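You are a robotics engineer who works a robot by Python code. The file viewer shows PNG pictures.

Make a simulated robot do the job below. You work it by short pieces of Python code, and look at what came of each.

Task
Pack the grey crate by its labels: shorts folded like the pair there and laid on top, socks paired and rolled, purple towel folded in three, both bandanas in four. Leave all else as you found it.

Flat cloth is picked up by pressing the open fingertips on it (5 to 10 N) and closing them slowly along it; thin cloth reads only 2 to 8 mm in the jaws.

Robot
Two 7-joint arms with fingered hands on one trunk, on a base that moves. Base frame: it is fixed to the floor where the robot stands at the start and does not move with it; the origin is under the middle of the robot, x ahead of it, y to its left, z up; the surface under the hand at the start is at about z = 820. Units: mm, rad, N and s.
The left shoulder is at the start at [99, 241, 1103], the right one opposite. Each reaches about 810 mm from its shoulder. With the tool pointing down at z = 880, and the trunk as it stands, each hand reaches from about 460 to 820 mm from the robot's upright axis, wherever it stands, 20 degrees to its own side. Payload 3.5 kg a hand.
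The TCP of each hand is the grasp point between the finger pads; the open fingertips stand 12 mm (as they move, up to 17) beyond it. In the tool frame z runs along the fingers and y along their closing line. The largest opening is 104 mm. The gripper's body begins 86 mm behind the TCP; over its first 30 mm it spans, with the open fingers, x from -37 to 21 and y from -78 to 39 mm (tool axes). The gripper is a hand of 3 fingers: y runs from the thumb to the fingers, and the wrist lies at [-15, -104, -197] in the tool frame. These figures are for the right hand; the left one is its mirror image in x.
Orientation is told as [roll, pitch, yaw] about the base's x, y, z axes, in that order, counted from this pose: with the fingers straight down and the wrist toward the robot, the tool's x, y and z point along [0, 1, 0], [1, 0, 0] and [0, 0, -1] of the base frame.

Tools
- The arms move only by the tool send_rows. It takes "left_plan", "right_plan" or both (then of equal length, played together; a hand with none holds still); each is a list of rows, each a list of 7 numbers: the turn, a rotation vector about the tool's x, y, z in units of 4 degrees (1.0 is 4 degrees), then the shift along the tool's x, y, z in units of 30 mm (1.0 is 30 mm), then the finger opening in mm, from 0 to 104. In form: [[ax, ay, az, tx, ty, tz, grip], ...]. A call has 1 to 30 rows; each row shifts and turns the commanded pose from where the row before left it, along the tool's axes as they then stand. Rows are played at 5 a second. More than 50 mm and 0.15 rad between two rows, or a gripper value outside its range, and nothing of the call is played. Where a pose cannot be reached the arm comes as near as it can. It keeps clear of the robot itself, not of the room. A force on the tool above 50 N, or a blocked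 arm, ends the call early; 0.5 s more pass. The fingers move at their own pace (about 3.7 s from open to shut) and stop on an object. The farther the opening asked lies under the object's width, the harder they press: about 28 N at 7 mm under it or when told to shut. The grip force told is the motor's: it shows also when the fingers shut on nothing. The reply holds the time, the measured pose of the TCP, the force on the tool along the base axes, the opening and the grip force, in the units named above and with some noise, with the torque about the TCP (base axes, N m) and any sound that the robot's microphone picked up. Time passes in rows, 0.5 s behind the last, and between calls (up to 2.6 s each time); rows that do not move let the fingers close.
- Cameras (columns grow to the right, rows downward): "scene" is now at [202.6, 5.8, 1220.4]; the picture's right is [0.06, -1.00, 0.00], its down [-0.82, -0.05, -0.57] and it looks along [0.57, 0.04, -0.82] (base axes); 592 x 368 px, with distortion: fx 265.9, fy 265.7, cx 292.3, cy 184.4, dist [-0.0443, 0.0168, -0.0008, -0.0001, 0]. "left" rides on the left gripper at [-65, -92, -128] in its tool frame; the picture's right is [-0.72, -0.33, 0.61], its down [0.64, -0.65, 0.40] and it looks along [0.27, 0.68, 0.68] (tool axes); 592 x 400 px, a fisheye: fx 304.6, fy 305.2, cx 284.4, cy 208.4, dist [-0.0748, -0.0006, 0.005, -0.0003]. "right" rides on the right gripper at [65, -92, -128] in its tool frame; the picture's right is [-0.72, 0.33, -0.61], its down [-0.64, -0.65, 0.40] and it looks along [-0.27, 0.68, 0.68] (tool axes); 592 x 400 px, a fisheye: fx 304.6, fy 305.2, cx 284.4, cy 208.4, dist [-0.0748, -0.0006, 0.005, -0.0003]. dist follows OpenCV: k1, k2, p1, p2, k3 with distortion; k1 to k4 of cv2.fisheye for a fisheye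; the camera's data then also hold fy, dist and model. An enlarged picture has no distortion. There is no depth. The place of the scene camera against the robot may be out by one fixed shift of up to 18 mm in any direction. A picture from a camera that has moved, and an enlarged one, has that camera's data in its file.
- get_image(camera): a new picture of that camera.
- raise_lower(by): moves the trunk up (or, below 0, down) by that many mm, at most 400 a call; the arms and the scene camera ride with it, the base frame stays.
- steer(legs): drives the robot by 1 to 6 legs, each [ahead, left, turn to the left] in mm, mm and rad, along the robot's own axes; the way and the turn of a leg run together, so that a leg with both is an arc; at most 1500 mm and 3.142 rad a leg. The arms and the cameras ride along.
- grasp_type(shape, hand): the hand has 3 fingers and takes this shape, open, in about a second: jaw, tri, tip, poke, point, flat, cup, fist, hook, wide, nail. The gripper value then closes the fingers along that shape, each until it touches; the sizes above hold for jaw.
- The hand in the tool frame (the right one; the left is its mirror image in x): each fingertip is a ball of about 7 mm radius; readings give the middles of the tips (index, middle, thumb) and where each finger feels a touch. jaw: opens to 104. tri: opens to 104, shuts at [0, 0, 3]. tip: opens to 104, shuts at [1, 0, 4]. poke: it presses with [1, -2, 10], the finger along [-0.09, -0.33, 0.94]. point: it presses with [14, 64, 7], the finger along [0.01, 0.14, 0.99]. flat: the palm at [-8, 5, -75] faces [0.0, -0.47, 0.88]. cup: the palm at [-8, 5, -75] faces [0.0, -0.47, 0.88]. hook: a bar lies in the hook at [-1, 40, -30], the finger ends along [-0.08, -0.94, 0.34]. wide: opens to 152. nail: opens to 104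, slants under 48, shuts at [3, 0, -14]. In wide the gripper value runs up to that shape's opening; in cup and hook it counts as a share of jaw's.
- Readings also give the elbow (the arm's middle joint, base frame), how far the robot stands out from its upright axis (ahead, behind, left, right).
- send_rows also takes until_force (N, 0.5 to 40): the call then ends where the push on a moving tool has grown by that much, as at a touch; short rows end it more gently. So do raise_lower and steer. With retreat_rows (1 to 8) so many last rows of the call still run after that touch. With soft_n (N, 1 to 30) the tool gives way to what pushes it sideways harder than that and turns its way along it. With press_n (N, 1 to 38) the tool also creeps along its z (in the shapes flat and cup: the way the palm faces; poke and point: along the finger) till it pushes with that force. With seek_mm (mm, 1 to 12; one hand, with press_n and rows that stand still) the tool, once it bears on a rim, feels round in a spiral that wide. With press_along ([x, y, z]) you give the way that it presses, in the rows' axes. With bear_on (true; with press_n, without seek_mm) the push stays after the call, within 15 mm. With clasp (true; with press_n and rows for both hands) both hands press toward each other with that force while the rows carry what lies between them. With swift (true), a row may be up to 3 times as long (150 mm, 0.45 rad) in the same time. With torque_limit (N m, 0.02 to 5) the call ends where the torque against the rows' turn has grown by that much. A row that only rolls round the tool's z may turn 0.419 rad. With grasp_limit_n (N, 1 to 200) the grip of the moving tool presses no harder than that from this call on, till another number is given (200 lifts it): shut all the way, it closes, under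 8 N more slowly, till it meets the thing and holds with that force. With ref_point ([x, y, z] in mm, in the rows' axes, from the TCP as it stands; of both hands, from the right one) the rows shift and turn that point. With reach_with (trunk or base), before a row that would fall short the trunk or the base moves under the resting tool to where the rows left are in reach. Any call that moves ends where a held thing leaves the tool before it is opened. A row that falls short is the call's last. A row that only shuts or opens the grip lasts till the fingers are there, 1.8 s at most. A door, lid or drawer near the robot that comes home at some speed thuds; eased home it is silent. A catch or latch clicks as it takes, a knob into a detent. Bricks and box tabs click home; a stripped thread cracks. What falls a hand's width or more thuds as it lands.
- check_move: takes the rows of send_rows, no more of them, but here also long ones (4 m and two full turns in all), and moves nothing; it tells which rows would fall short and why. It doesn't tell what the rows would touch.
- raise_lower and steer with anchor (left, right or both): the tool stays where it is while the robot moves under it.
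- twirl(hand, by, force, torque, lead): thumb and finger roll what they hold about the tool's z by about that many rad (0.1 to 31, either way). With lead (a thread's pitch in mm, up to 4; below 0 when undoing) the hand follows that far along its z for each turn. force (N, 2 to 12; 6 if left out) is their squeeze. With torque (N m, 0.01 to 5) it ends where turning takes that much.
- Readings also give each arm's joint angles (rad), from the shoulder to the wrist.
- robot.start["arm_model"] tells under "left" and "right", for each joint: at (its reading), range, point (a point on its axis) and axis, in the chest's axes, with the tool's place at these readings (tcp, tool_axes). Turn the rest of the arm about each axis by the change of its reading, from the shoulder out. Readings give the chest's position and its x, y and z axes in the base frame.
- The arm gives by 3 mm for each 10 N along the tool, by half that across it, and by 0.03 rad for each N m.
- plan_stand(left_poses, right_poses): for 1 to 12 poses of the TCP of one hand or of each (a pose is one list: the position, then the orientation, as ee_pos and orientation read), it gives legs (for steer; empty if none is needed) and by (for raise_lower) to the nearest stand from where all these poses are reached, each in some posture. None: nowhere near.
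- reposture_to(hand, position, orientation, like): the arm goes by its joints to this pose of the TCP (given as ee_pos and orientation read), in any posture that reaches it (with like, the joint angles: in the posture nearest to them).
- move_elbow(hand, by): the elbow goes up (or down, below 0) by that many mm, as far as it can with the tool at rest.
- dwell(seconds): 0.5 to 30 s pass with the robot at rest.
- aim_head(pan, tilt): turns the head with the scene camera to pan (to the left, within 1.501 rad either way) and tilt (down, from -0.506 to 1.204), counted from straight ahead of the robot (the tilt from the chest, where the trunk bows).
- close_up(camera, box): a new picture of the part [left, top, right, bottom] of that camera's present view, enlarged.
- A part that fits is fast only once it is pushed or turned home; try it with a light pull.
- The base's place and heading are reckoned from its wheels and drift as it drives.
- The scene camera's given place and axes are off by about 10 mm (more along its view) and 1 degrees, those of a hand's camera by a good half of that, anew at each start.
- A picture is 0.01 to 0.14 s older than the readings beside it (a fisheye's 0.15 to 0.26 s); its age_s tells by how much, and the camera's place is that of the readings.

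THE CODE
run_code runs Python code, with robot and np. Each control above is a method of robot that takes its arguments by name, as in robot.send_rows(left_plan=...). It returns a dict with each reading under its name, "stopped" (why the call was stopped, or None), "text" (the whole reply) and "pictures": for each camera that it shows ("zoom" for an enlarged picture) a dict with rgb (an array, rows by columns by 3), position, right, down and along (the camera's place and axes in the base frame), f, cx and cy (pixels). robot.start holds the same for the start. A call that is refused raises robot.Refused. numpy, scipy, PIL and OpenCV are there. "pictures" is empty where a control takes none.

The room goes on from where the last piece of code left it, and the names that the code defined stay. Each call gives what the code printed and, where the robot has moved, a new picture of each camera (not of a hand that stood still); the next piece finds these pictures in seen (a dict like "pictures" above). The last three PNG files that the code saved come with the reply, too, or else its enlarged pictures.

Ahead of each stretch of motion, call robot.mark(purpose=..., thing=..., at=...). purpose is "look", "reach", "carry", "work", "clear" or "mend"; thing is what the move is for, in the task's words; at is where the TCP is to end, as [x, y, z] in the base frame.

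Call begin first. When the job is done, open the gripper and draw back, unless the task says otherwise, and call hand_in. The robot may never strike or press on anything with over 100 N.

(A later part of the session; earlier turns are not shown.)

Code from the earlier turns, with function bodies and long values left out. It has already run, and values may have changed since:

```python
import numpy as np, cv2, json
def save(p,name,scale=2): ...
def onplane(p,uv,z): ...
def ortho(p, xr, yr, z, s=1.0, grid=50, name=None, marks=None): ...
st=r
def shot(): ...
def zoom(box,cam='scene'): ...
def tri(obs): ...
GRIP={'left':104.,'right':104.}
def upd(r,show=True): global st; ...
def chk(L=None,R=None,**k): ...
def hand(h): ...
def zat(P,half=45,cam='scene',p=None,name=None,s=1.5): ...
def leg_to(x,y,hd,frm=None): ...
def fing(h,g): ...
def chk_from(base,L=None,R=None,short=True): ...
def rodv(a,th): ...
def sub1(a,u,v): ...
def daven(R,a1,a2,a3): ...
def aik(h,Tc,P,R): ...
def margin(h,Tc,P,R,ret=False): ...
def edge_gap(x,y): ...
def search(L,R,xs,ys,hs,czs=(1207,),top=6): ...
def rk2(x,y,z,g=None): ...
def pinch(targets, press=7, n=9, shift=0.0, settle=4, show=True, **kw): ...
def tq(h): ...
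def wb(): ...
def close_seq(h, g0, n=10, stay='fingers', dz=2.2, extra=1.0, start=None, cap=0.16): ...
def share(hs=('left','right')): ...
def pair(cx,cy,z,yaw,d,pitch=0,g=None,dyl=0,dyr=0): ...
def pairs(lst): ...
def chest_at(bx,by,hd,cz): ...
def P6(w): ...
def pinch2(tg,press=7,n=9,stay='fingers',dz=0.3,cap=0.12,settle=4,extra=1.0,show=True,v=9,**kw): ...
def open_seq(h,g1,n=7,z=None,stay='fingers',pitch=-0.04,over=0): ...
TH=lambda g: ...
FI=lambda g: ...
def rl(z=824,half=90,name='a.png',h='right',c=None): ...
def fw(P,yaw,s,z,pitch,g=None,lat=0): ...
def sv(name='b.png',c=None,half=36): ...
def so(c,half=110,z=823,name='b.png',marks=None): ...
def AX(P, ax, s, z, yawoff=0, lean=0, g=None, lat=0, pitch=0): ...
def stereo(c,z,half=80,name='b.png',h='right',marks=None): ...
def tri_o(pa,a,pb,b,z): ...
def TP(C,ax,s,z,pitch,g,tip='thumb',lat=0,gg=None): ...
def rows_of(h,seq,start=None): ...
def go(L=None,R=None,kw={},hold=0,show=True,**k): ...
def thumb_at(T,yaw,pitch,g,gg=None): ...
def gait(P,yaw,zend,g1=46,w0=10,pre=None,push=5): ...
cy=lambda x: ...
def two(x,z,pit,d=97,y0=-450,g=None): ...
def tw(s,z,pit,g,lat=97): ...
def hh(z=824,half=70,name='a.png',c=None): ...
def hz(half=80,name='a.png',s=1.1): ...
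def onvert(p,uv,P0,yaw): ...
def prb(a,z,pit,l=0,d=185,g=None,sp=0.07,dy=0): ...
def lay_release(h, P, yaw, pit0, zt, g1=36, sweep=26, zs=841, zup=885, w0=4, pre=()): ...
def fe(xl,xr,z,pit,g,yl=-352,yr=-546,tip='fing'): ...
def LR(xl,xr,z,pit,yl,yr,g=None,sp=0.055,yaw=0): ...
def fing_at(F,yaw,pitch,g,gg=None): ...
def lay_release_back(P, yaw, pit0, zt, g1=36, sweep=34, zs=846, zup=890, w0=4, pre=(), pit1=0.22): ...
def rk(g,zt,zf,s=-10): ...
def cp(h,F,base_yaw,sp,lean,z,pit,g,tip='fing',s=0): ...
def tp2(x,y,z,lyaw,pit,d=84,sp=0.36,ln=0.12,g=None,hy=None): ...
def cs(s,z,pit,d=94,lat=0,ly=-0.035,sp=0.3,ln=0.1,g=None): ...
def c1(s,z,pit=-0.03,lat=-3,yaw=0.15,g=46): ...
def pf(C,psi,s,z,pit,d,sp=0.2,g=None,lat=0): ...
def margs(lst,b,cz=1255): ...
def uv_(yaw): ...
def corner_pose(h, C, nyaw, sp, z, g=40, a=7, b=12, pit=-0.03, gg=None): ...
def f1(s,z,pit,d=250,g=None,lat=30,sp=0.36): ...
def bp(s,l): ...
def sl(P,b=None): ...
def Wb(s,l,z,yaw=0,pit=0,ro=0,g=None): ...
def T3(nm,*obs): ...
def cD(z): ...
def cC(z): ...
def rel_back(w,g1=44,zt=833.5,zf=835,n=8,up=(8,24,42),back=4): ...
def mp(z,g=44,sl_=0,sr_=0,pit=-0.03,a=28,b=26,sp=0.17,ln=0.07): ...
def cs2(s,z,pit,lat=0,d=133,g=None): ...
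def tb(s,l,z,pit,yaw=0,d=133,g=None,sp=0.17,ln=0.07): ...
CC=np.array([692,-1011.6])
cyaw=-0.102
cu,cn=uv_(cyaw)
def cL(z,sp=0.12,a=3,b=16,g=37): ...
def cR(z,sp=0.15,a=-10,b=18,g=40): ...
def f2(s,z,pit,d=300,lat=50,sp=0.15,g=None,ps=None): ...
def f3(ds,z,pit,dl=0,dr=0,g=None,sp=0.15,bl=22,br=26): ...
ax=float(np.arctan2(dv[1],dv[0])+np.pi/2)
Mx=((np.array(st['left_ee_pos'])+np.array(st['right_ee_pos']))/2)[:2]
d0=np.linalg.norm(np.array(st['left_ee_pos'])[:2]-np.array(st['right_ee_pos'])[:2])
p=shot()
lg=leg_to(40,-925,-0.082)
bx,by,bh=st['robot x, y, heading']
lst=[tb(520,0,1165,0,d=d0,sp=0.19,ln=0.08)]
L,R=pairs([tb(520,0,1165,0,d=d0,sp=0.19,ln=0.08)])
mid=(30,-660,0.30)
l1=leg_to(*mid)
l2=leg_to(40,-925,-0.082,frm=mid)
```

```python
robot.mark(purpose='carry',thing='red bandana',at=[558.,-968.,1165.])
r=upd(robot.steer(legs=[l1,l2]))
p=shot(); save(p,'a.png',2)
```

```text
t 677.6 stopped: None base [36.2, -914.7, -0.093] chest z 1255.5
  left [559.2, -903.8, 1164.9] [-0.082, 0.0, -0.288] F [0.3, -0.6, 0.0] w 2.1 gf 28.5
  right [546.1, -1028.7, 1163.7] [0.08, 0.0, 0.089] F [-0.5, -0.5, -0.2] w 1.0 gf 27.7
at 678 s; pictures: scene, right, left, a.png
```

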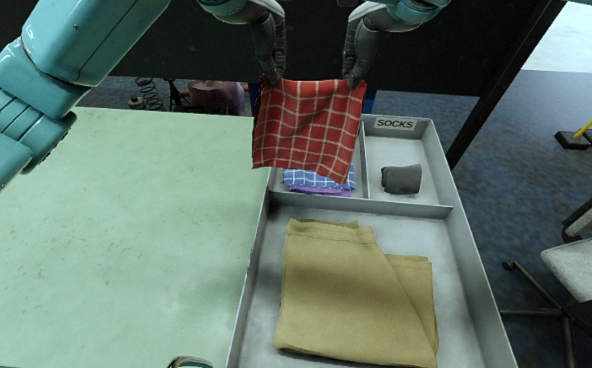

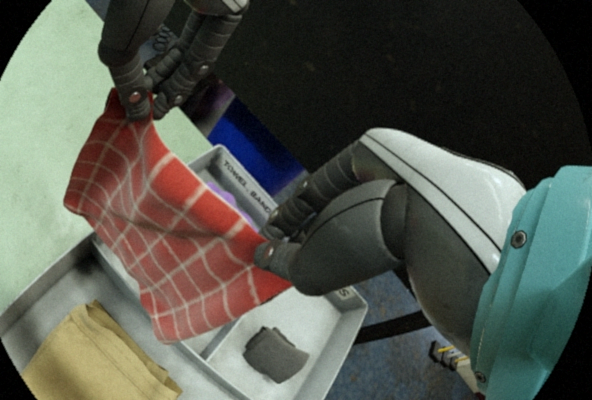

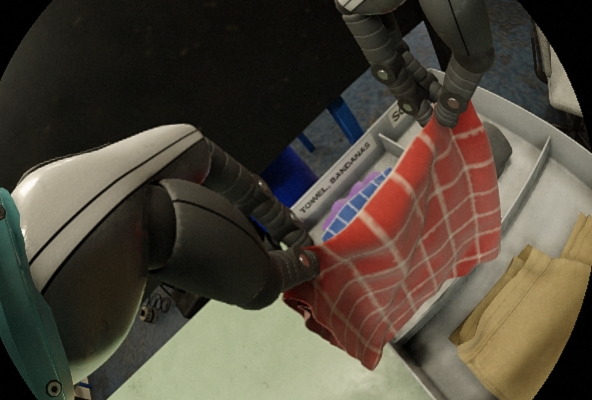

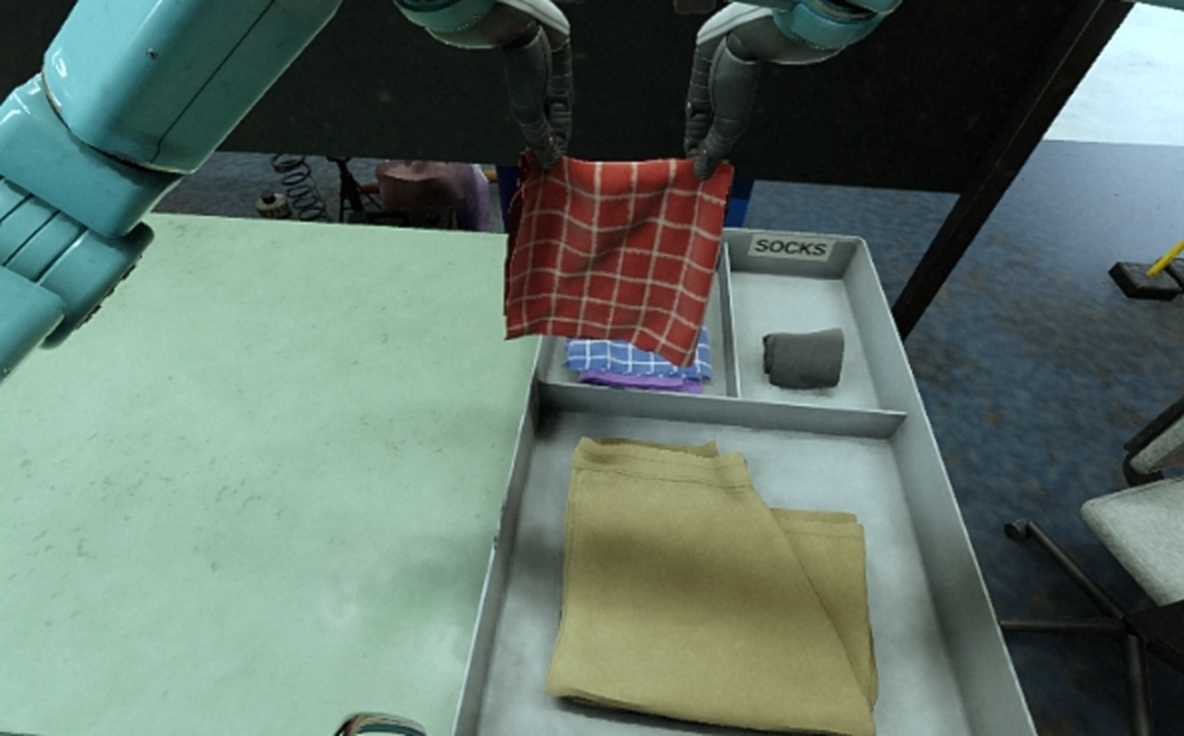

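```python
z=zat([555,-885,1075],half=60,p=p,name='a.png')
z2=zat([560,-900,1080],half=75,cam='left',name='b.png')
zc=zoom([250,140,410,240]); save(zc,'c.png',1.5)
print(st['left_fingertips'],st['right_fingertips'])
```

```text
[[-5.3, 12.0, 4.9], [11.6, 1.9, 0.2], [-2.8, -0.9, 1.3]] [[6.2, 11.7, 4.9], [-11.9, 4.1, 2.0], [2.0, -0.6, -0.7]]
at 679 s; pictures: a.png, b.png, c.png
```

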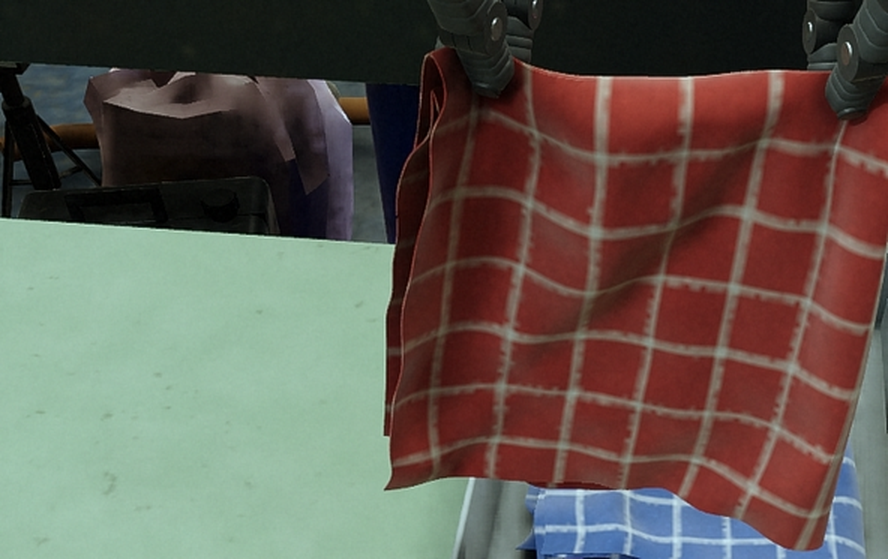

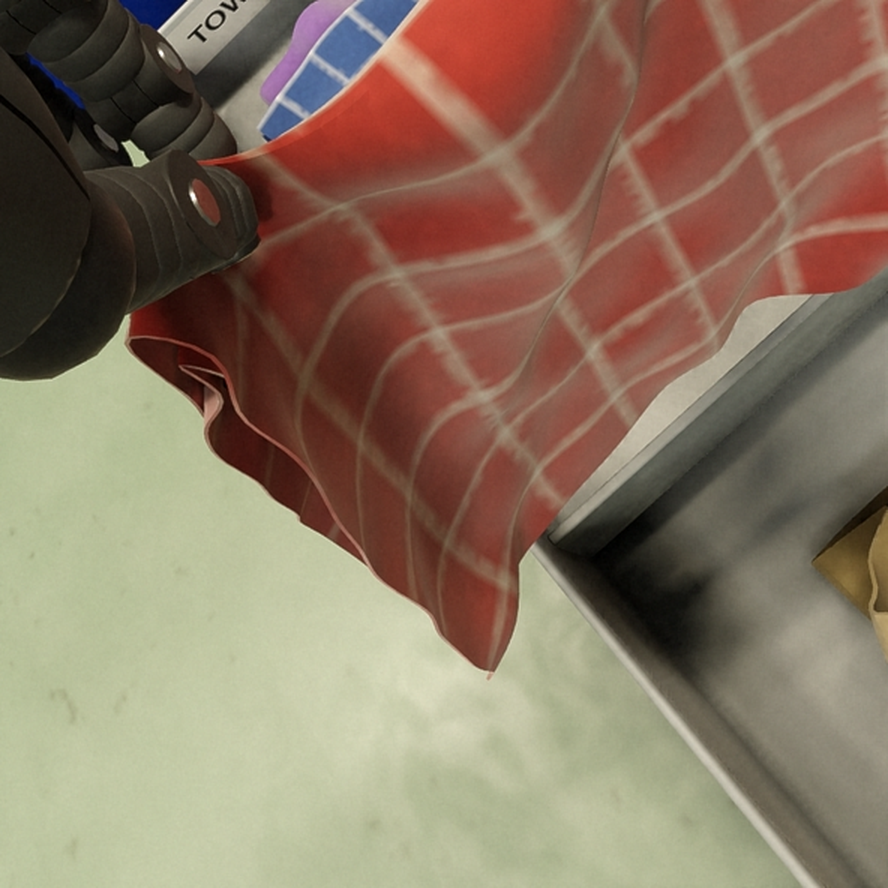

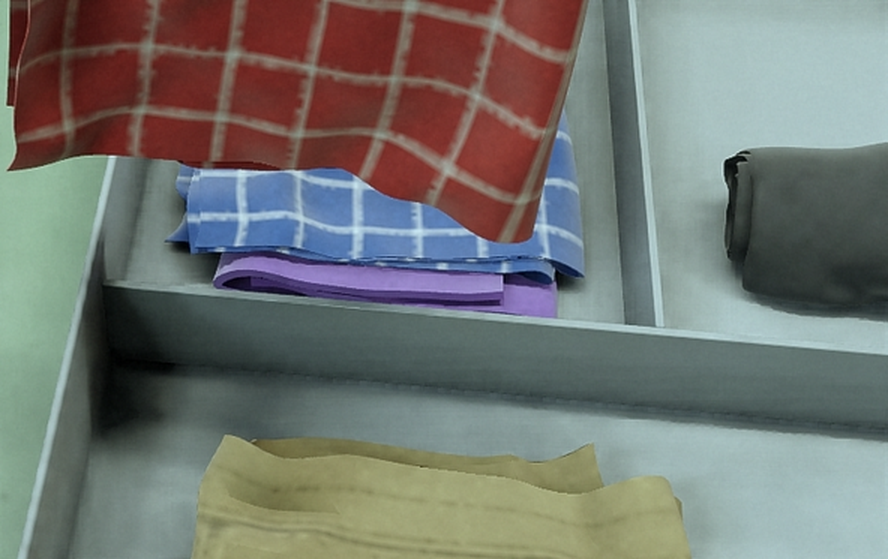

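```python
A=onplane(zc,np.array([[105,283]])/1.5,880); B=onplane(zc,np.array([[659,326]])/1.5,880); C=onplane(zc,np.array([[887,349]])/1.5,880)
print(A,B,C)
for nm,uv,zz in [('blue near L',(190,250),853),('blue near R',(584,277),850),('towel L',(215,283),845),('towel R',(556,290),840),('long div far',(634,0),880)]:
    print(nm,onplane(zc,np.array([uv])/1.5,zz))
pl=hand('left'); pr=hand('right')
ortho(pl,(480,900),(-1250,-800),880,s=2,name='a.png'); ortho(pr,(480,900),(-1250,-800),880,s=2,name='b.png'); ortho(p,(480,900),(-1250,-800),880,s=2,name='c.png')
```

```text
[[ 556.674 -879.456  880.   ]] [[  532.808 -1114.336   880.   ]] [[  520.608 -1207.019   880.   ]]
blue near L [[ 596.905 -914.856  853.   ]]
blue near R [[  582.653 -1095.903   850.   ]]
towel L [[ 583.705 -926.428  845.   ]]
towel R [[  582.866 -1084.768   840.   ]]
long div far [[  738.674 -1139.951   880.   ]]
at 679 s; pictures: a.png, b.png, c.png
```

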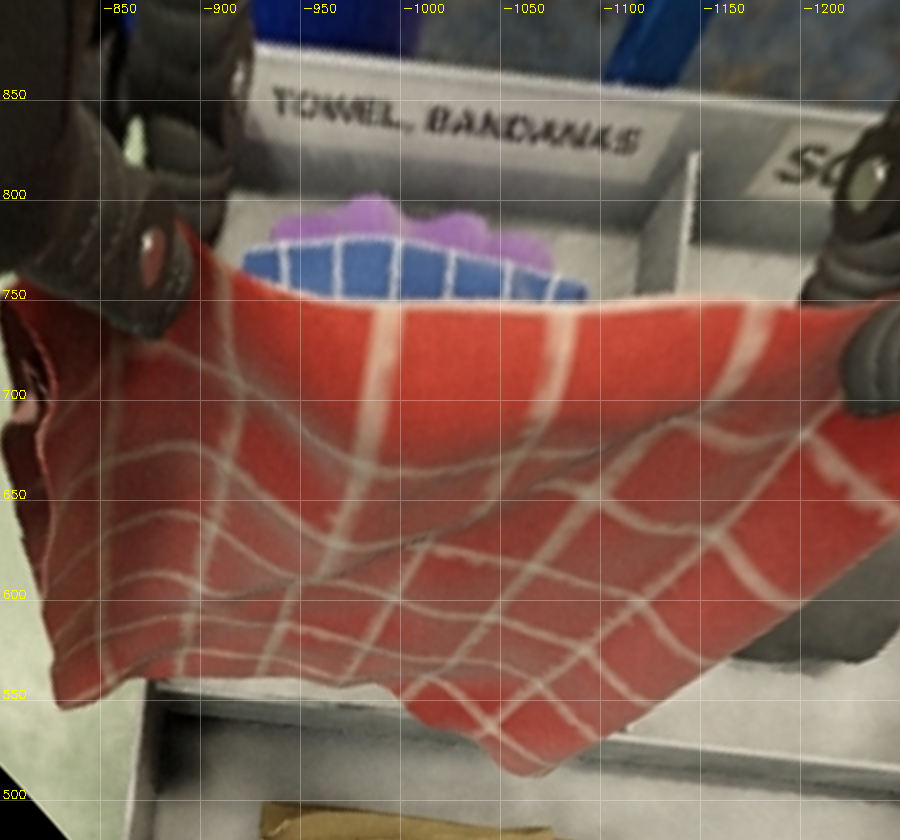

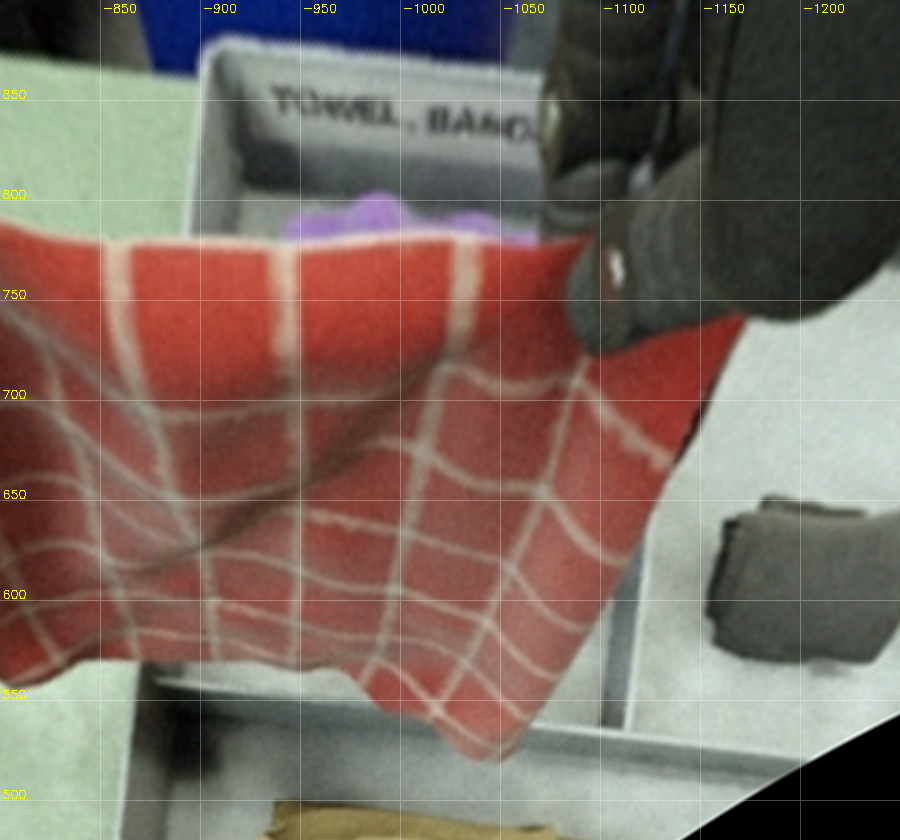

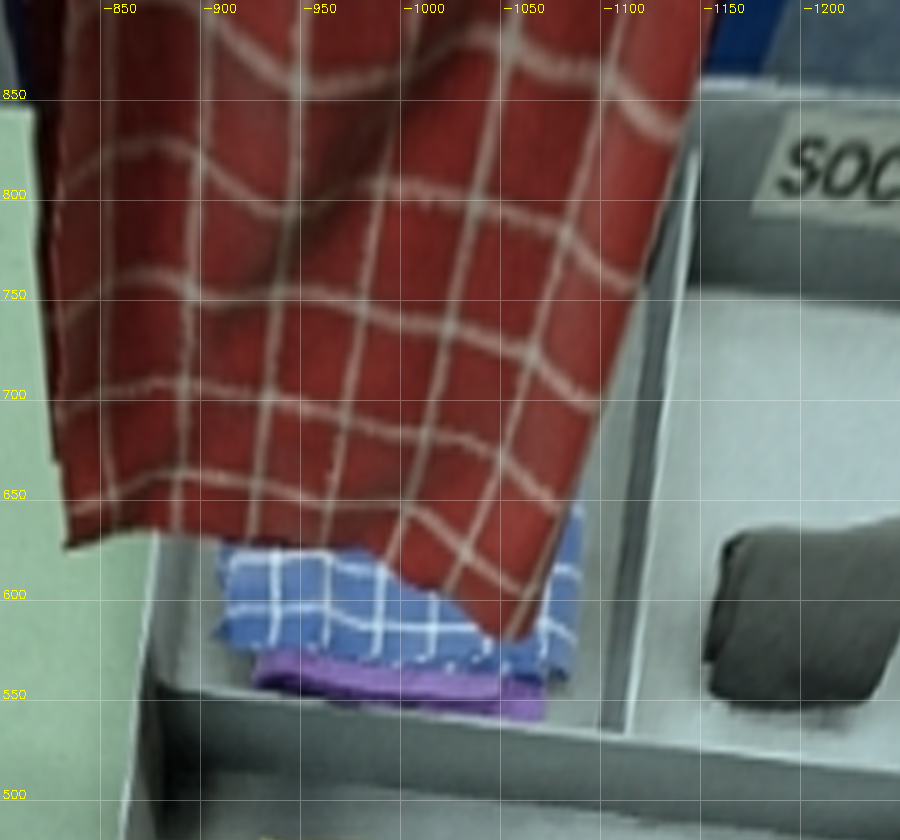

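```python
def tri_o(obs,z=880):
    # obs: list of (pic,(x,y)) points read in ortho pictures at height z
    A=np.zeros((3,3)); b=np.zeros(3)
    for pic,xy in obs:
        o=np.array(pic['position'],float); d=np.r_[xy,z]-o; d/=np.linalg.norm(d)
        M=np.eye(3)-np.outer(d,d); A+=M; b+=M@o
    return np.linalg.solve(A,b)
cyaw=-0.101; cu=np.array([np.cos(cyaw),np.sin(cyaw)]); cn=np.array([-np.sin(cyaw),np.cos(cyaw)])
CC=np.array([545,-997])+148*cu; print(CC)
def sl3(P): return np.round([ (P[:2]-CC)@cu,(P[:2]-CC)@cn,P[2]],1)
BL=tri_o([(pl,(545,-828)),(pr,(558,-805)),(p,(626,-833))]); BR=tri_o([(pl,(513,-1068)),(pr,(521,-1050)),(p,(581,-1058))])
print('BL',sl3(BL),'BR',sl3(BR))
TL=np.array(st['left_ee_pos']);TR=np.array(st['right_ee_pos']); print(sl3(TL),sl3(TR))
for nm,xy in [('blue far L',(772,-922)),('blue far M',(782,-990)),('blue far R',(757,-1093)),('towel wave',(802,-985))]:
    for zz in (845,855):
        o=np.array(pl['position']); d=np.r_[xy,880]-o; P=o+d*(zz-o[2])/d[2]; print(nm,sl3(P))
for nm,P in [('bnL',[596.9,-914.9,853]),('bnR',[582.7,-1095.9,850])]: print(nm,sl3(np.array(P)))
def cs3(s,z,pit,lat=0,g=None,d=None): return tp2(*(CC+s*cu+lat*cn),z,cyaw,pit,d=d or d0,sp=0.19,ln=0.08,g=g)
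b=st['robot x, y, heading']
for cz in (1255,1203,1180):
    print(cz,margs([cs3(-90,1080,0),cs3(-20,980,-.08),cs3(70,885,-.17),cs3(85,875,-.2),cs3(95,875,-.25),cs3(100,1060,-.3),cs3(100,1060,-.2),cs3(-80,875,-.05)],b,cz))
```

```text
[  692.246 -1011.923]
BL [-182.3  139.8  991.3] BR [-186.5  -42.3  975.3]
[-143.3   94.2 1164.9] [-143.7  -31.4 1163.7]
blue far L [ 96.3 100.4 845. ]
blue far L [ 88.9  99.6 855. ]
blue far M [114.5  28.1 845. ]
blue far M [106.7  28.9 855. ]
blue far R [ 98.8 -85.7 845. ]
blue far R [ 91.3 -82.4 855. ]
towel wave [135.5  35.7 845. ]
towel wave [127.2  36.3 855. ]
bnL [-104.6   86.9  853. ]
bnR [-100.5  -94.6  850. ]
1255 [(0.78, 0.84), (0.66, 0.85), (-0.23, -0.07), (-0.36, -0.2), (-0.4, -0.24), (0.01, 0.18), (-0.15, 0.02), (0.71, 0.9)]
1203 [(0.79, 0.81), (0.7, 0.9), (0.03, 0.2), (-0.1, 0.07), (-0.13, 0.04), (0.13, 0.3), (-0.05, 0.13), (0.77, 0.89)]
1180 [(0.78, 0.8), (0.72, 0.92), (0.15, 0.32), (0.03, 0.2), (0.0, 0.17), (0.19, 0.36), (0.01, 0.18), (0.79, 0.82)]
at 679 s; pictures: none, as the robot has not moved
```

```python
X,e=tri([(z,np.array([[386,436]])/1.5),(z2,np.array([[300,522]])/1.5)]); print('far layer L corner',sl3(X),e)
X,e=tri([(z,np.array([[386,489]])/1.5),(z2,np.array([[490,678]])/1.5)]); print('near layer L corner',sl3(X),e)
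Pm=np.r_[CC-165*cu+45*cn,990]
zl=zat(Pm,half=75,cam='left',name='a.png'); zr=zat(Pm,half=75,cam='right',name='b.png'); zs=zat(Pm,half=48,name='c.png')
```

```text
far layer L corner [-110.8  165.4  948.9] [6.6, 6.6]
near layer L corner [-186.3  138.9  992.6] [0.2, 0.2]
at 679 s; pictures: a.png, b.png, c.png
```

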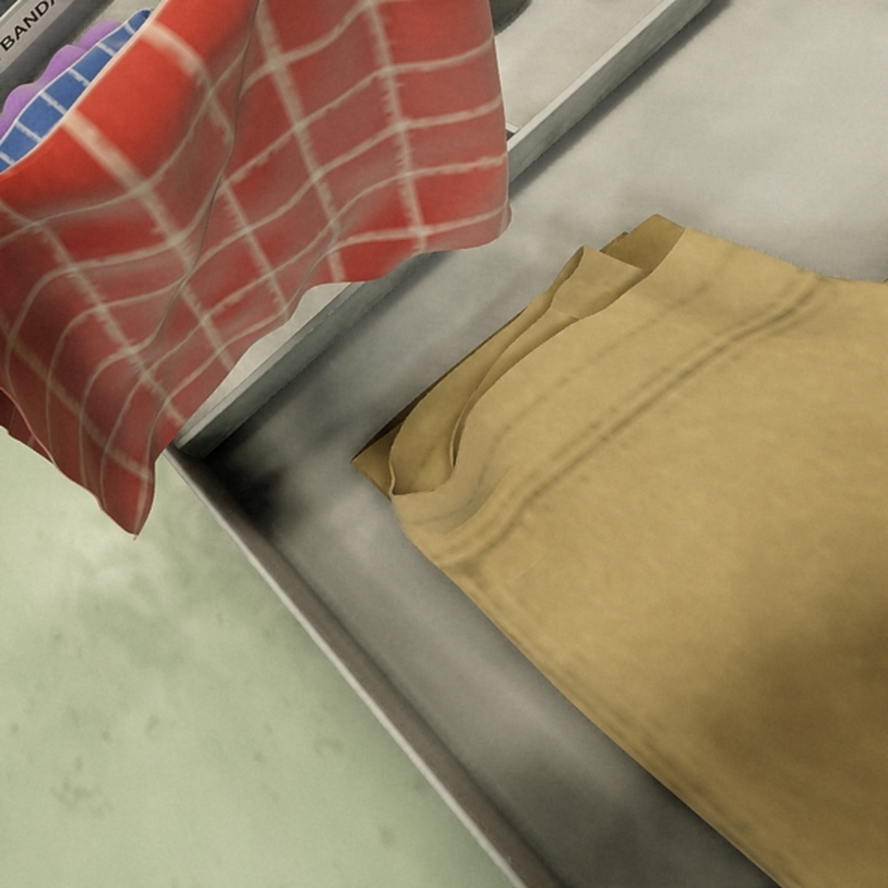

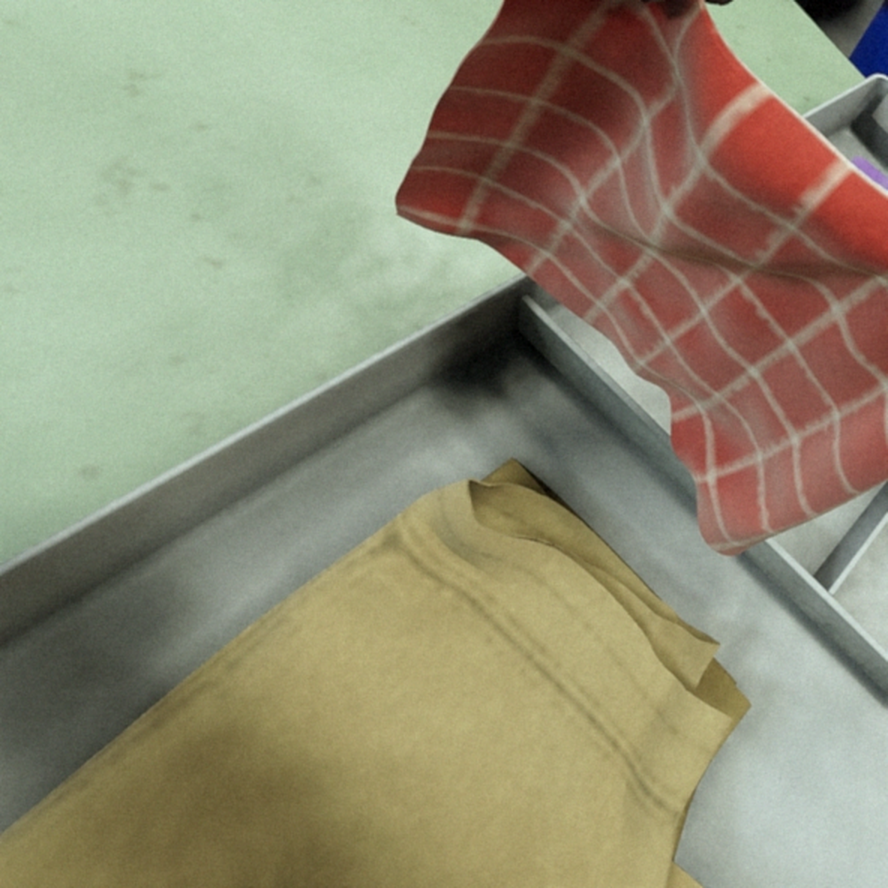

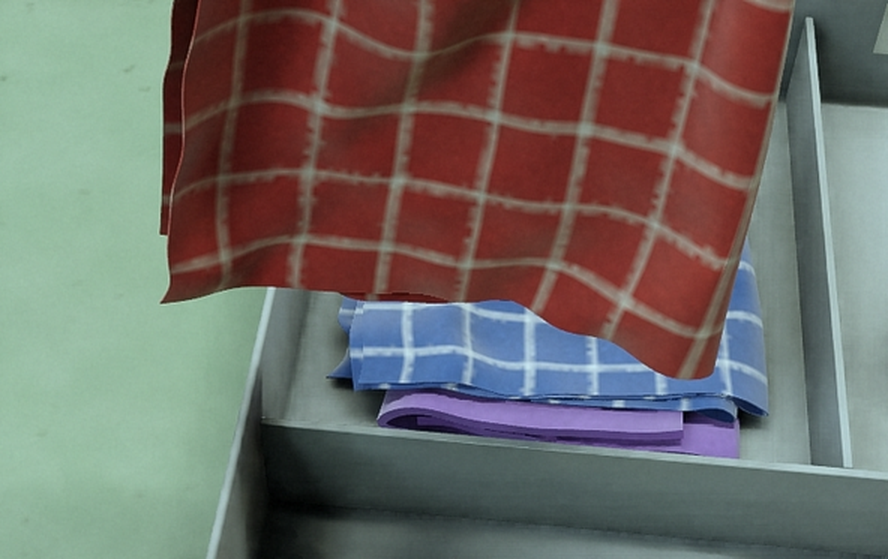

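```python
Pt=CC-97*cu-16*cn
robot.mark(purpose='carry',thing='red bandana',at=[float(Pt[0]),float(Pt[1]),1070.])
L,R=pairs([cs3(-112,1153,0,-6),cs3(-97,1125,0,-16)])
r=go(L,R,v=16,w=0.05)
r=upd(robot.raise_lower(by=-55))
p=shot(); save(p,'a.png',2)
Pm=np.r_[CC-110*cu,900]
zs=zat(Pm,half=62,p=p,name='b.png'); zl=zat(np.r_[CC-110*cu+50*cn,900],half=85,cam='left',name='c.png')
print(sl3(np.array(st['left_ee_pos'])),sl3(np.array(st['right_ee_pos'])))
```

```text
7 rows: every row is in reach
t 681.3 stopped: None base [36.2, -914.9, -0.093] chest z 1255.5
  left [600.4, -957.2, 1125.1] [-0.082, 0.0, -0.288] F [0.1, -0.4, -0.2] w 2.1 gf 28.4
  right [587.8, -1079.9, 1126.0] [0.08, 0.0, 0.089] F [0.1, -0.7, -0.3] w 1.0 gf 28.1
   > left joints allow a turn about the tool's z of: [1.571, -1.571]
   > right joints allow a turn about the tool's z of: [1.92, -1.745]
t 682.7 stopped: None base [36.1, -914.9, -0.093] chest z 1201.0
  left [599.7, -956.9, 1071.2] [-0.084, -0.002, -0.29] F [0.4, -0.5, -0.3] w 2.1 gf 28.0
  right [587.5, -1080.3, 1071.9] [0.082, 0.003, 0.089] F [0.2, -1.1, 0.1] w 1.0 gf 28.0
[ -97.6   45.4 1071.2] [ -97.3  -78.6 1071.9]
at 683 s; pictures: scene, right, left, a.png, b.png, c.png
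```

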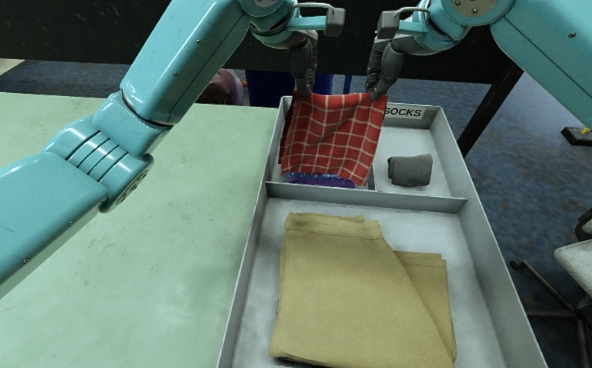

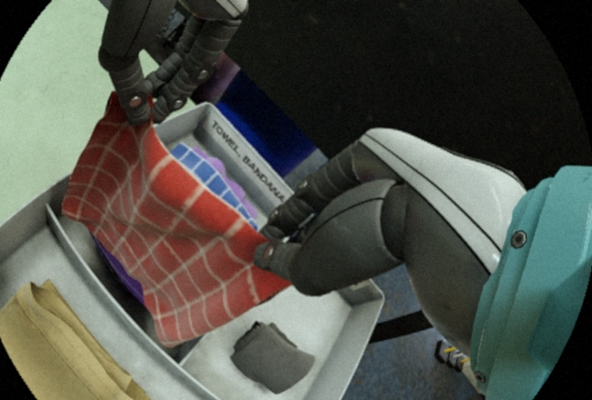

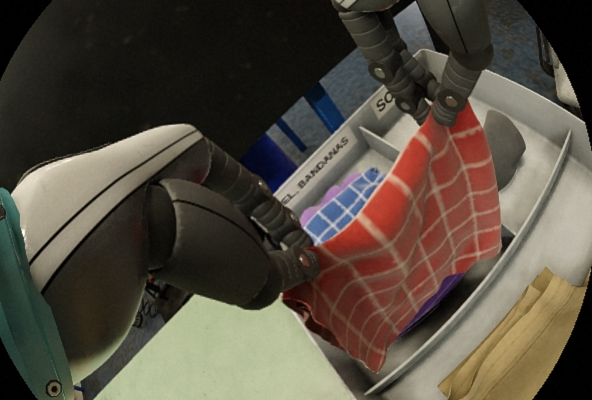

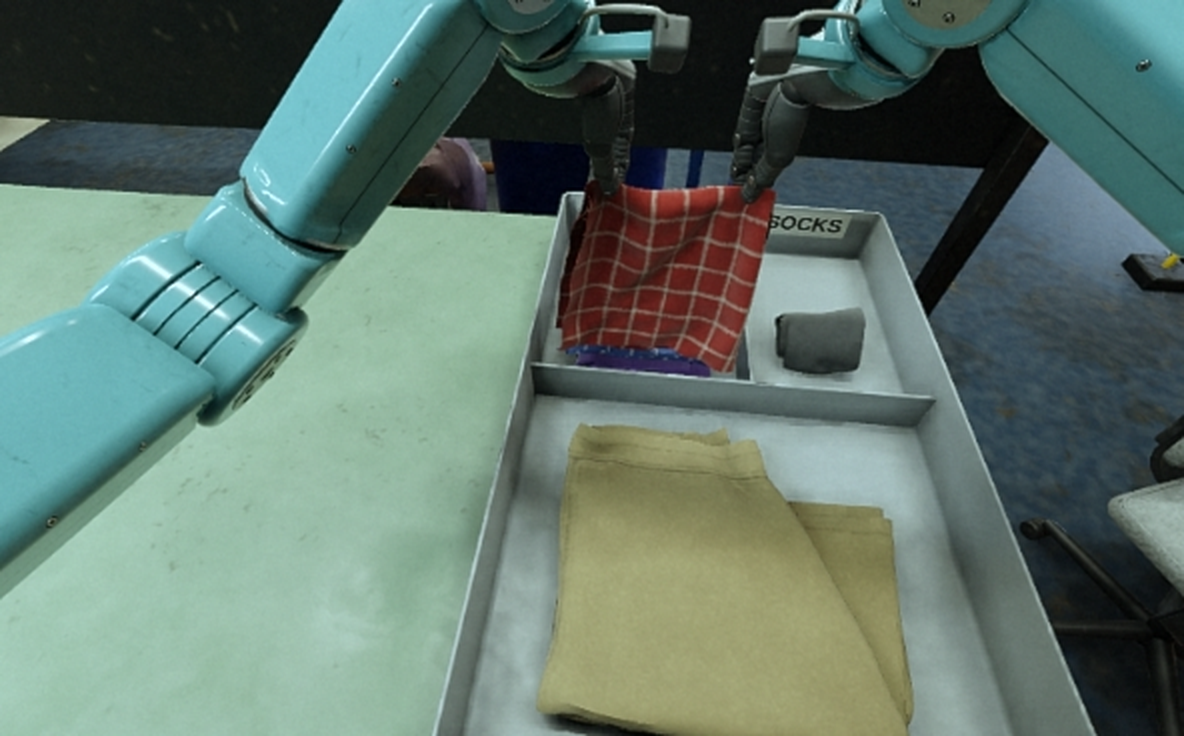

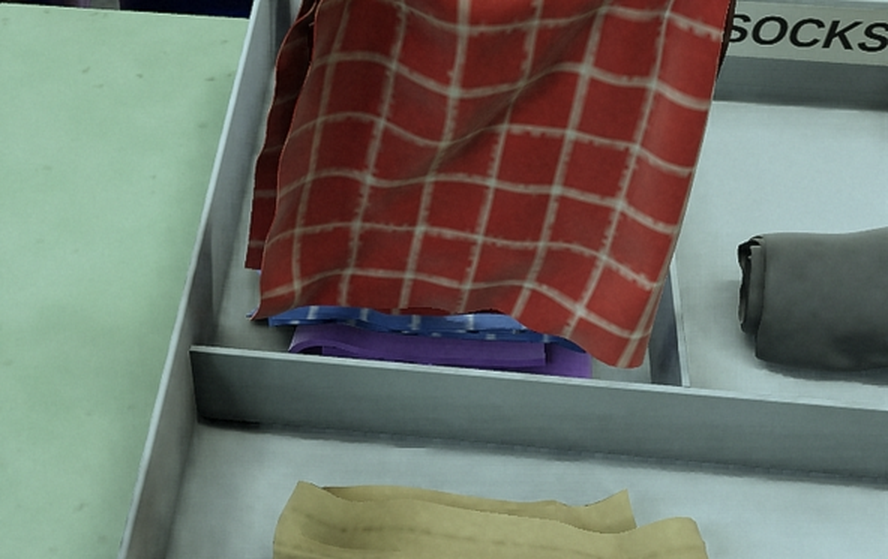

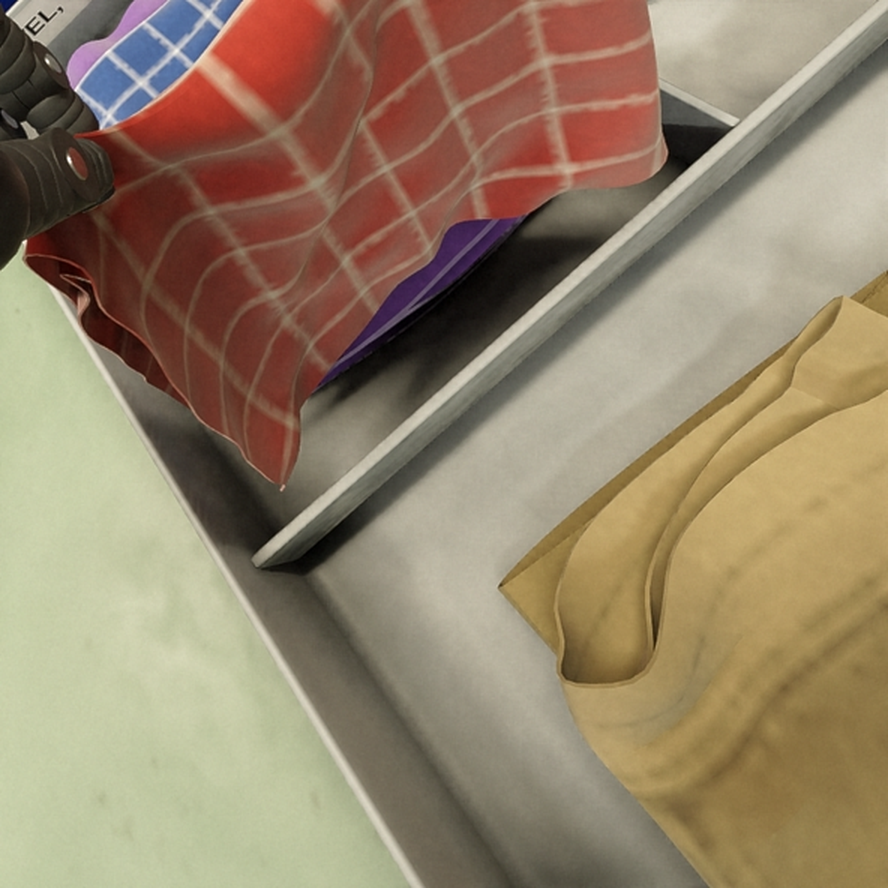

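```python
for nm,uv in [('far L corner',(246,268)),('mid hem',(400,314)),('near L',(252,320)),('near R',(630,367))]:
    print(nm,[tuple(sl3(onplane(zs,np.array([uv])/1.5,zz)[0])) for zz in (865,880,895)])
X,e=tri([(zs,np.array([[246,268]])/1.5),(zl,np.array([[147,382]])/1.5)]); print(sl3(X),e)
X,e=tri([(zs,np.array([[252,320]])/1.5),(zl,np.array([[282,488]])/1.5)]); print(sl3(X),e)
X,e=tri([(zs,np.array([[640,366]])/1.5),(zl,np.array([[667,155]])/1.5)]); print(sl3(X),e)
for send_,pe in [(85,-.17),(90,-.2),(95,-.22)]:
    lst=[cs3(-93,1048,0,-15),cs3(-62,1026,-.02,-13),cs3(-10,981,-.08,-10),cs3(44,920,-.14,-7),cs3(send_-10,885,pe,-5),cs3(send_,876,pe,-4)]
    L,R=pairs(lst); print(send_,chk(L,R,v=18))
```

```text
far L corner [(np.float64(-78.1), np.float64(101.9), np.float64(865.0)), (np.float64(-92.2), np.float64(99.3), np.float64(880.0)), (np.float64(-106.4), np.float64(96.8), np.float64(895.0))]
mid hem [(np.float64(-102.8), np.float64(18.6), np.float64(865.0)), (np.float64(-116.1), np.float64(18.8), np.float64(880.0)), (np.float64(-129.5), np.float64(19.0), np.float64(895.0))]
near L [(np.float64(-114.2), np.float64(93.9), np.float64(865.0)), (np.float64(-127.2), np.float64(91.6), np.float64(880.0)), (np.float64(-140.1), np.float64(89.4), np.float64(895.0))]
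near R [(np.float64(-126.8), np.float64(-96.6), np.float64(865.0)), (np.float64(-139.3), np.float64(-92.7), np.float64(880.0)), (np.float64(-151.9), np.float64(-88.7), np.float64(895.0))]
[-70.7 110.8 862.3] [8.7, 8.7]
[-140.6   89.   895.5] [0.3, 0.3]
[-143.4  -95.4  885.9] [0.4, 0.4]
17 rows: left hand would fall short: row 16, 17 (row 16: the arm is stretched; short by 6.0 mm and 0.0 rad; the last pose is in reach with the trunk moved by -150.0 mm; with reach_with the robot looks for a place from which the rows are in reach)
85 left hand would fall short: row 16, 17 (row 16: the arm is stretched; short by 6.0 mm and 0.0 rad; the last pose is in reach with the trunk moved by -150.0 mm; with reach_with the robot looks for a place from which the rows are in reach)
left fingertips at the last pose, as now bent (base frame): [[794.0, -970.0, 873.0], [788.0, -952.0, 875.0], [781.0, -964.0, 874.0]]
right fingertips at the last pose, as now bent (base frame): [[783.0, -1079.0, 873.0], [777.0, -1098.0, 873.0], [770.0, -1085.0, 875.0]]
17 rows: left hand would fall short: row 16, 17 (row 16: the arm is stretched; short by 7.0 mm and 0.0 rad; the last pose is in reach with the trunk moved by -150.0 mm; with reach_with the robot looks for a place from which the rows are in reach)
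90 left hand would fall short: row 16, 17 (row 16: the arm is stretched; short by 7.0 mm and 0.0 rad; the last pose is in reach with the trunk moved by -150.0 mm; with reach_with the robot looks for a place from which the rows are in reach)
left fingertips at the last pose, as now bent (base frame): [[799.0, -971.0, 872.0], [793.0, -952.0, 874.0], [786.0, -965.0, 874.0]]
right fingertips at the last pose, as now bent (base frame): [[787.0, -1080.0, 873.0], [782.0, -1099.0, 873.0], [775.0, -1085.0, 875.0]]
17 rows: left hand would fall short: row 16, 17 (row 16: the arm is stretched; short by 9.0 mm and 0.017 rad; the last pose is in reach with the trunk moved by -150.0 mm; with reach_with the robot looks for a place from which the rows are in reach)
95 left hand would fall short: row 16, 17 (row 16: the arm is stretched; short by 9.0 mm and 0.017 rad; the last pose is in reach with the trunk moved by -150.0 mm; with reach_with the robot looks for a place from which the rows are in reach)
left fingertips at the last pose, as now bent (base frame): [[804.0, -971.0, 873.0], [798.0, -953.0, 875.0], [791.0, -965.0, 874.0]]
right fingertips at the last pose, as now bent (base frame): [[793.0, -1080.0, 873.0], [787.0, -1099.0, 873.0], [780.0, -1086.0, 875.0]]
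at 683 s; pictures: scene
```

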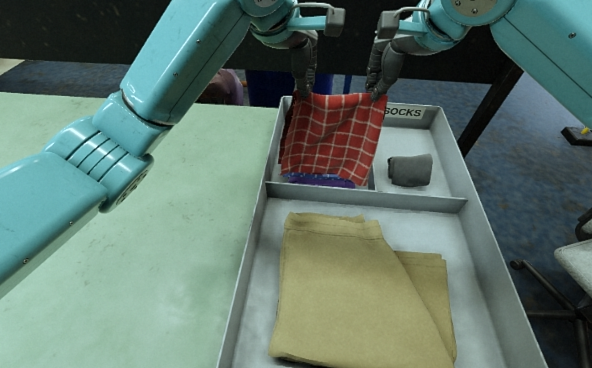

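```python
lst=[cs3(-87,1052,0,-14),cs3(-62,1028,-.03,-12),cs3(-12,983,-.10,-10),cs3(42,922,-.19,-7),cs3(78,887,-.25,-5),cs3(89,878,-.26,-4)]
L,R=pairs(lst); t=chk(L,R,v=17)
if 'every' in t:
    Pt=CC+89*cu-4*cn
    robot.mark(purpose='carry',thing='red bandana',at=[float(Pt[0]),float(Pt[1]),878.])
    r=go(L,R,v=17)
    p=shot(); zs=zat(np.r_[CC,860],half=55,p=p,name='a.png')
    print(sl3(np.array(st['left_ee_pos'])),sl3(np.array(st['right_ee_pos'])))
```

```text
17 rows: left hand would fall short: row 17 (row 17: the arm is stretched; short by 4.0 mm and 0.0 rad; the last pose is in reach with the trunk moved by -100.0 mm; with reach_with the robot looks for a place from which the rows are in reach)
at 683 s; pictures: scene
```

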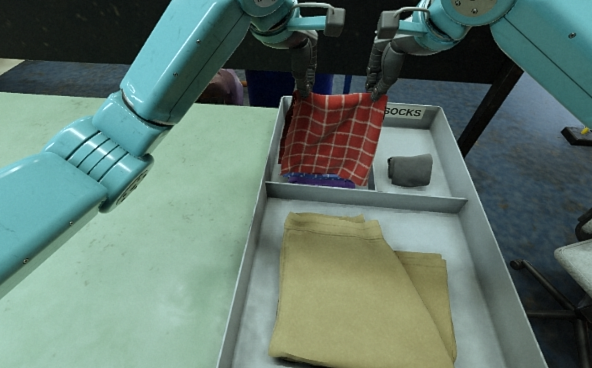

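```python
for se,pe in [(87,-.27),(85,-.27),(84,-.26),(82,-.26)]:
    lst=[cs3(-88,1052,0,-14),cs3(-64,1028,-.03,-12),cs3(-14,983,-.10,-10),cs3(40,922,-.19,-6),cs3(se-11,887,pe+.01,-3),cs3(se,878,pe,-2)]
    L,R=pairs(lst); t=chk(L,R,v=17)
    if 'every' in t: break
if 'every' in t:
    print(se,pe)
    Pt=CC+se*cu-2*cn
    robot.mark(purpose='carry',thing='red bandana',at=[float(Pt[0]),float(Pt[1]),878.])
    r=go(L,R,v=17)
    p=shot(); zs=zat(np.r_[CC,860],half=55,p=p,name='a.png')
    print(sl3(np.array(st['left_ee_pos'])),sl3(np.array(st['right_ee_pos'])))
```

```text
17 rows: every row is in reach
87 -0.27
17 rows: every row is in reach
t 687.2 stopped: None base [36.2, -914.9, -0.093] chest z 1200.7
  left [785.5, -959.9, 876.6] [-0.079, -0.272, -0.291] F [0.3, -0.7, 0.1] w 2.1 gf 27.3
  right [773.8, -1084.7, 877.7] [0.077, -0.272, 0.094] F [-1.5, -0.4, 0.2] w 1.0 gf 28.0
   > left joints allow a turn about the tool's z of: [0.0, -0.175]
   > right joints allow a turn about the tool's z of: [0.698, 0.0]
[ 87.5  61.2 876.6] [ 88.5 -64.2 877.7]
at 687 s; pictures: scene, right, left, a.png
```

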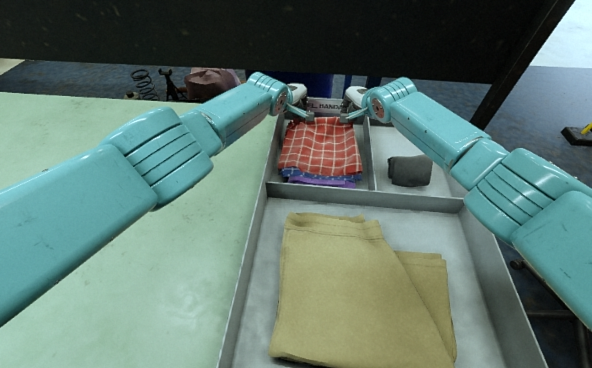

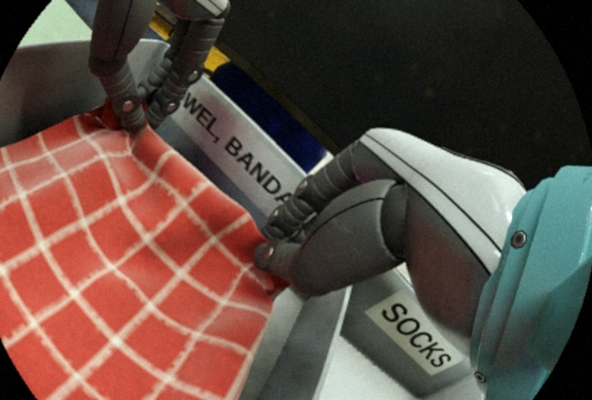

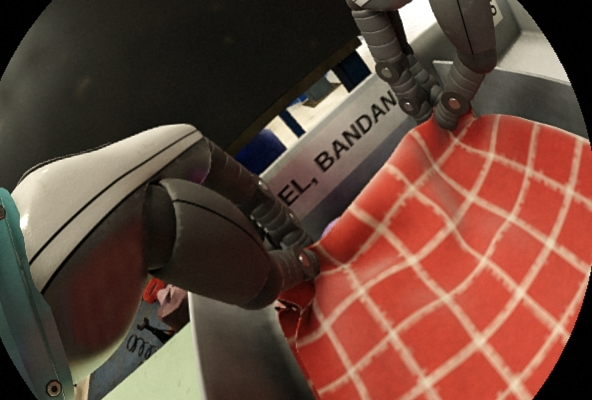

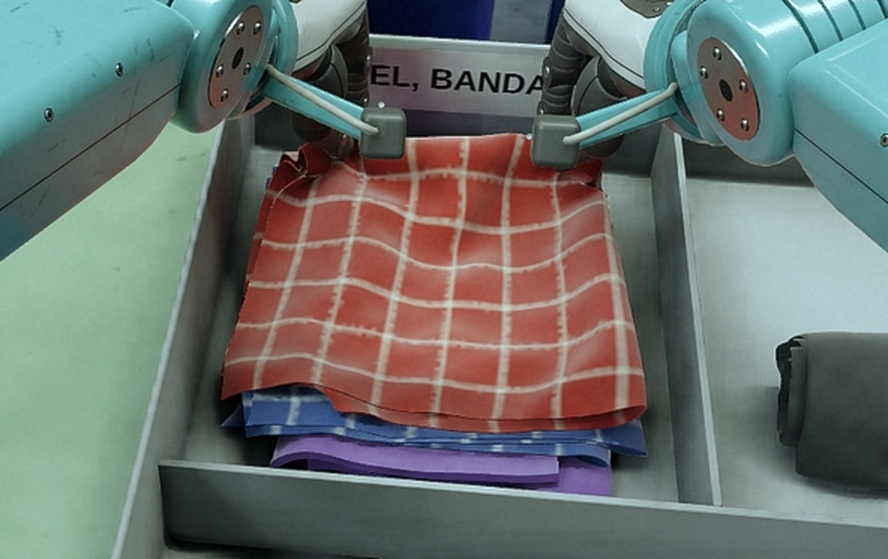

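```python
Pt=CC+80*cu-2*cn
robot.mark(purpose='clear',thing='red bandana',at=[float(Pt[0]),float(Pt[1]),915.])
GRIP
L,R=pairs([cs3(88,883,-.27,-2,g=32)])
print(chk(L,R,n=5,ease=False))
r=go(L,R,n=5,ease=False,hold=1)
L,R=pairs([cs3(89,900,-.26,-2,g=34),cs3(86,918,-.24,-2,g=34)])
r=go(L,R,v=10)
p=shot(); zs=zat(np.r_[CC,860],half=55,p=p,name='a.png')
```

```text
5 rows: every row is in reach
every row is in reach
left fingertips at the last pose, as now bent (base frame): [[797.0, -969.0, 882.0], [791.0, -950.0, 883.0], [784.0, -963.0, 882.0]]
right fingertips at the last pose, as now bent (base frame): [[784.0, -1078.0, 881.0], [779.0, -1096.0, 881.0], [772.0, -1083.0, 882.0]]
5 rows: every row is in reach
t 688.8 stopped: None base [36.2, -914.9, -0.093] chest z 1200.7
  left [785.6, -960.9, 882.9] [-0.077, -0.271, -0.29] F [0.6, -0.6, -0.8] w 32.5 gf 0.0
  right [773.7, -1084.8, 882.4] [0.077, -0.272, 0.085] F [-1.5, 0.1, -0.8] w 31.8 gf 0.0
   > left joints allow a turn about the tool's z of: [0.0, -0.175]
   > right joints allow a turn about the tool's z of: [0.698, 0.0]
5 rows: every row is in reach
t 690.2 stopped: None base [36.2, -914.9, -0.093] chest z 1201.3
  left [784.1, -960.6, 918.2] [-0.079, -0.236, -0.295] F [0.6, -1.0, -0.5] w 35.0 gf 0.1
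  right [770.9, -1084.4, 918.6] [0.087, -0.244, 0.089] F [-1.2, -0.2, -0.8] w 33.9 gf 0.0
   > left joints allow a turn about the tool's z of: [0.0, -0.349]
   > right joints allow a turn about the tool's z of: [0.873, -0.175]
at 690 s; pictures: scene, right, left, a.png
```

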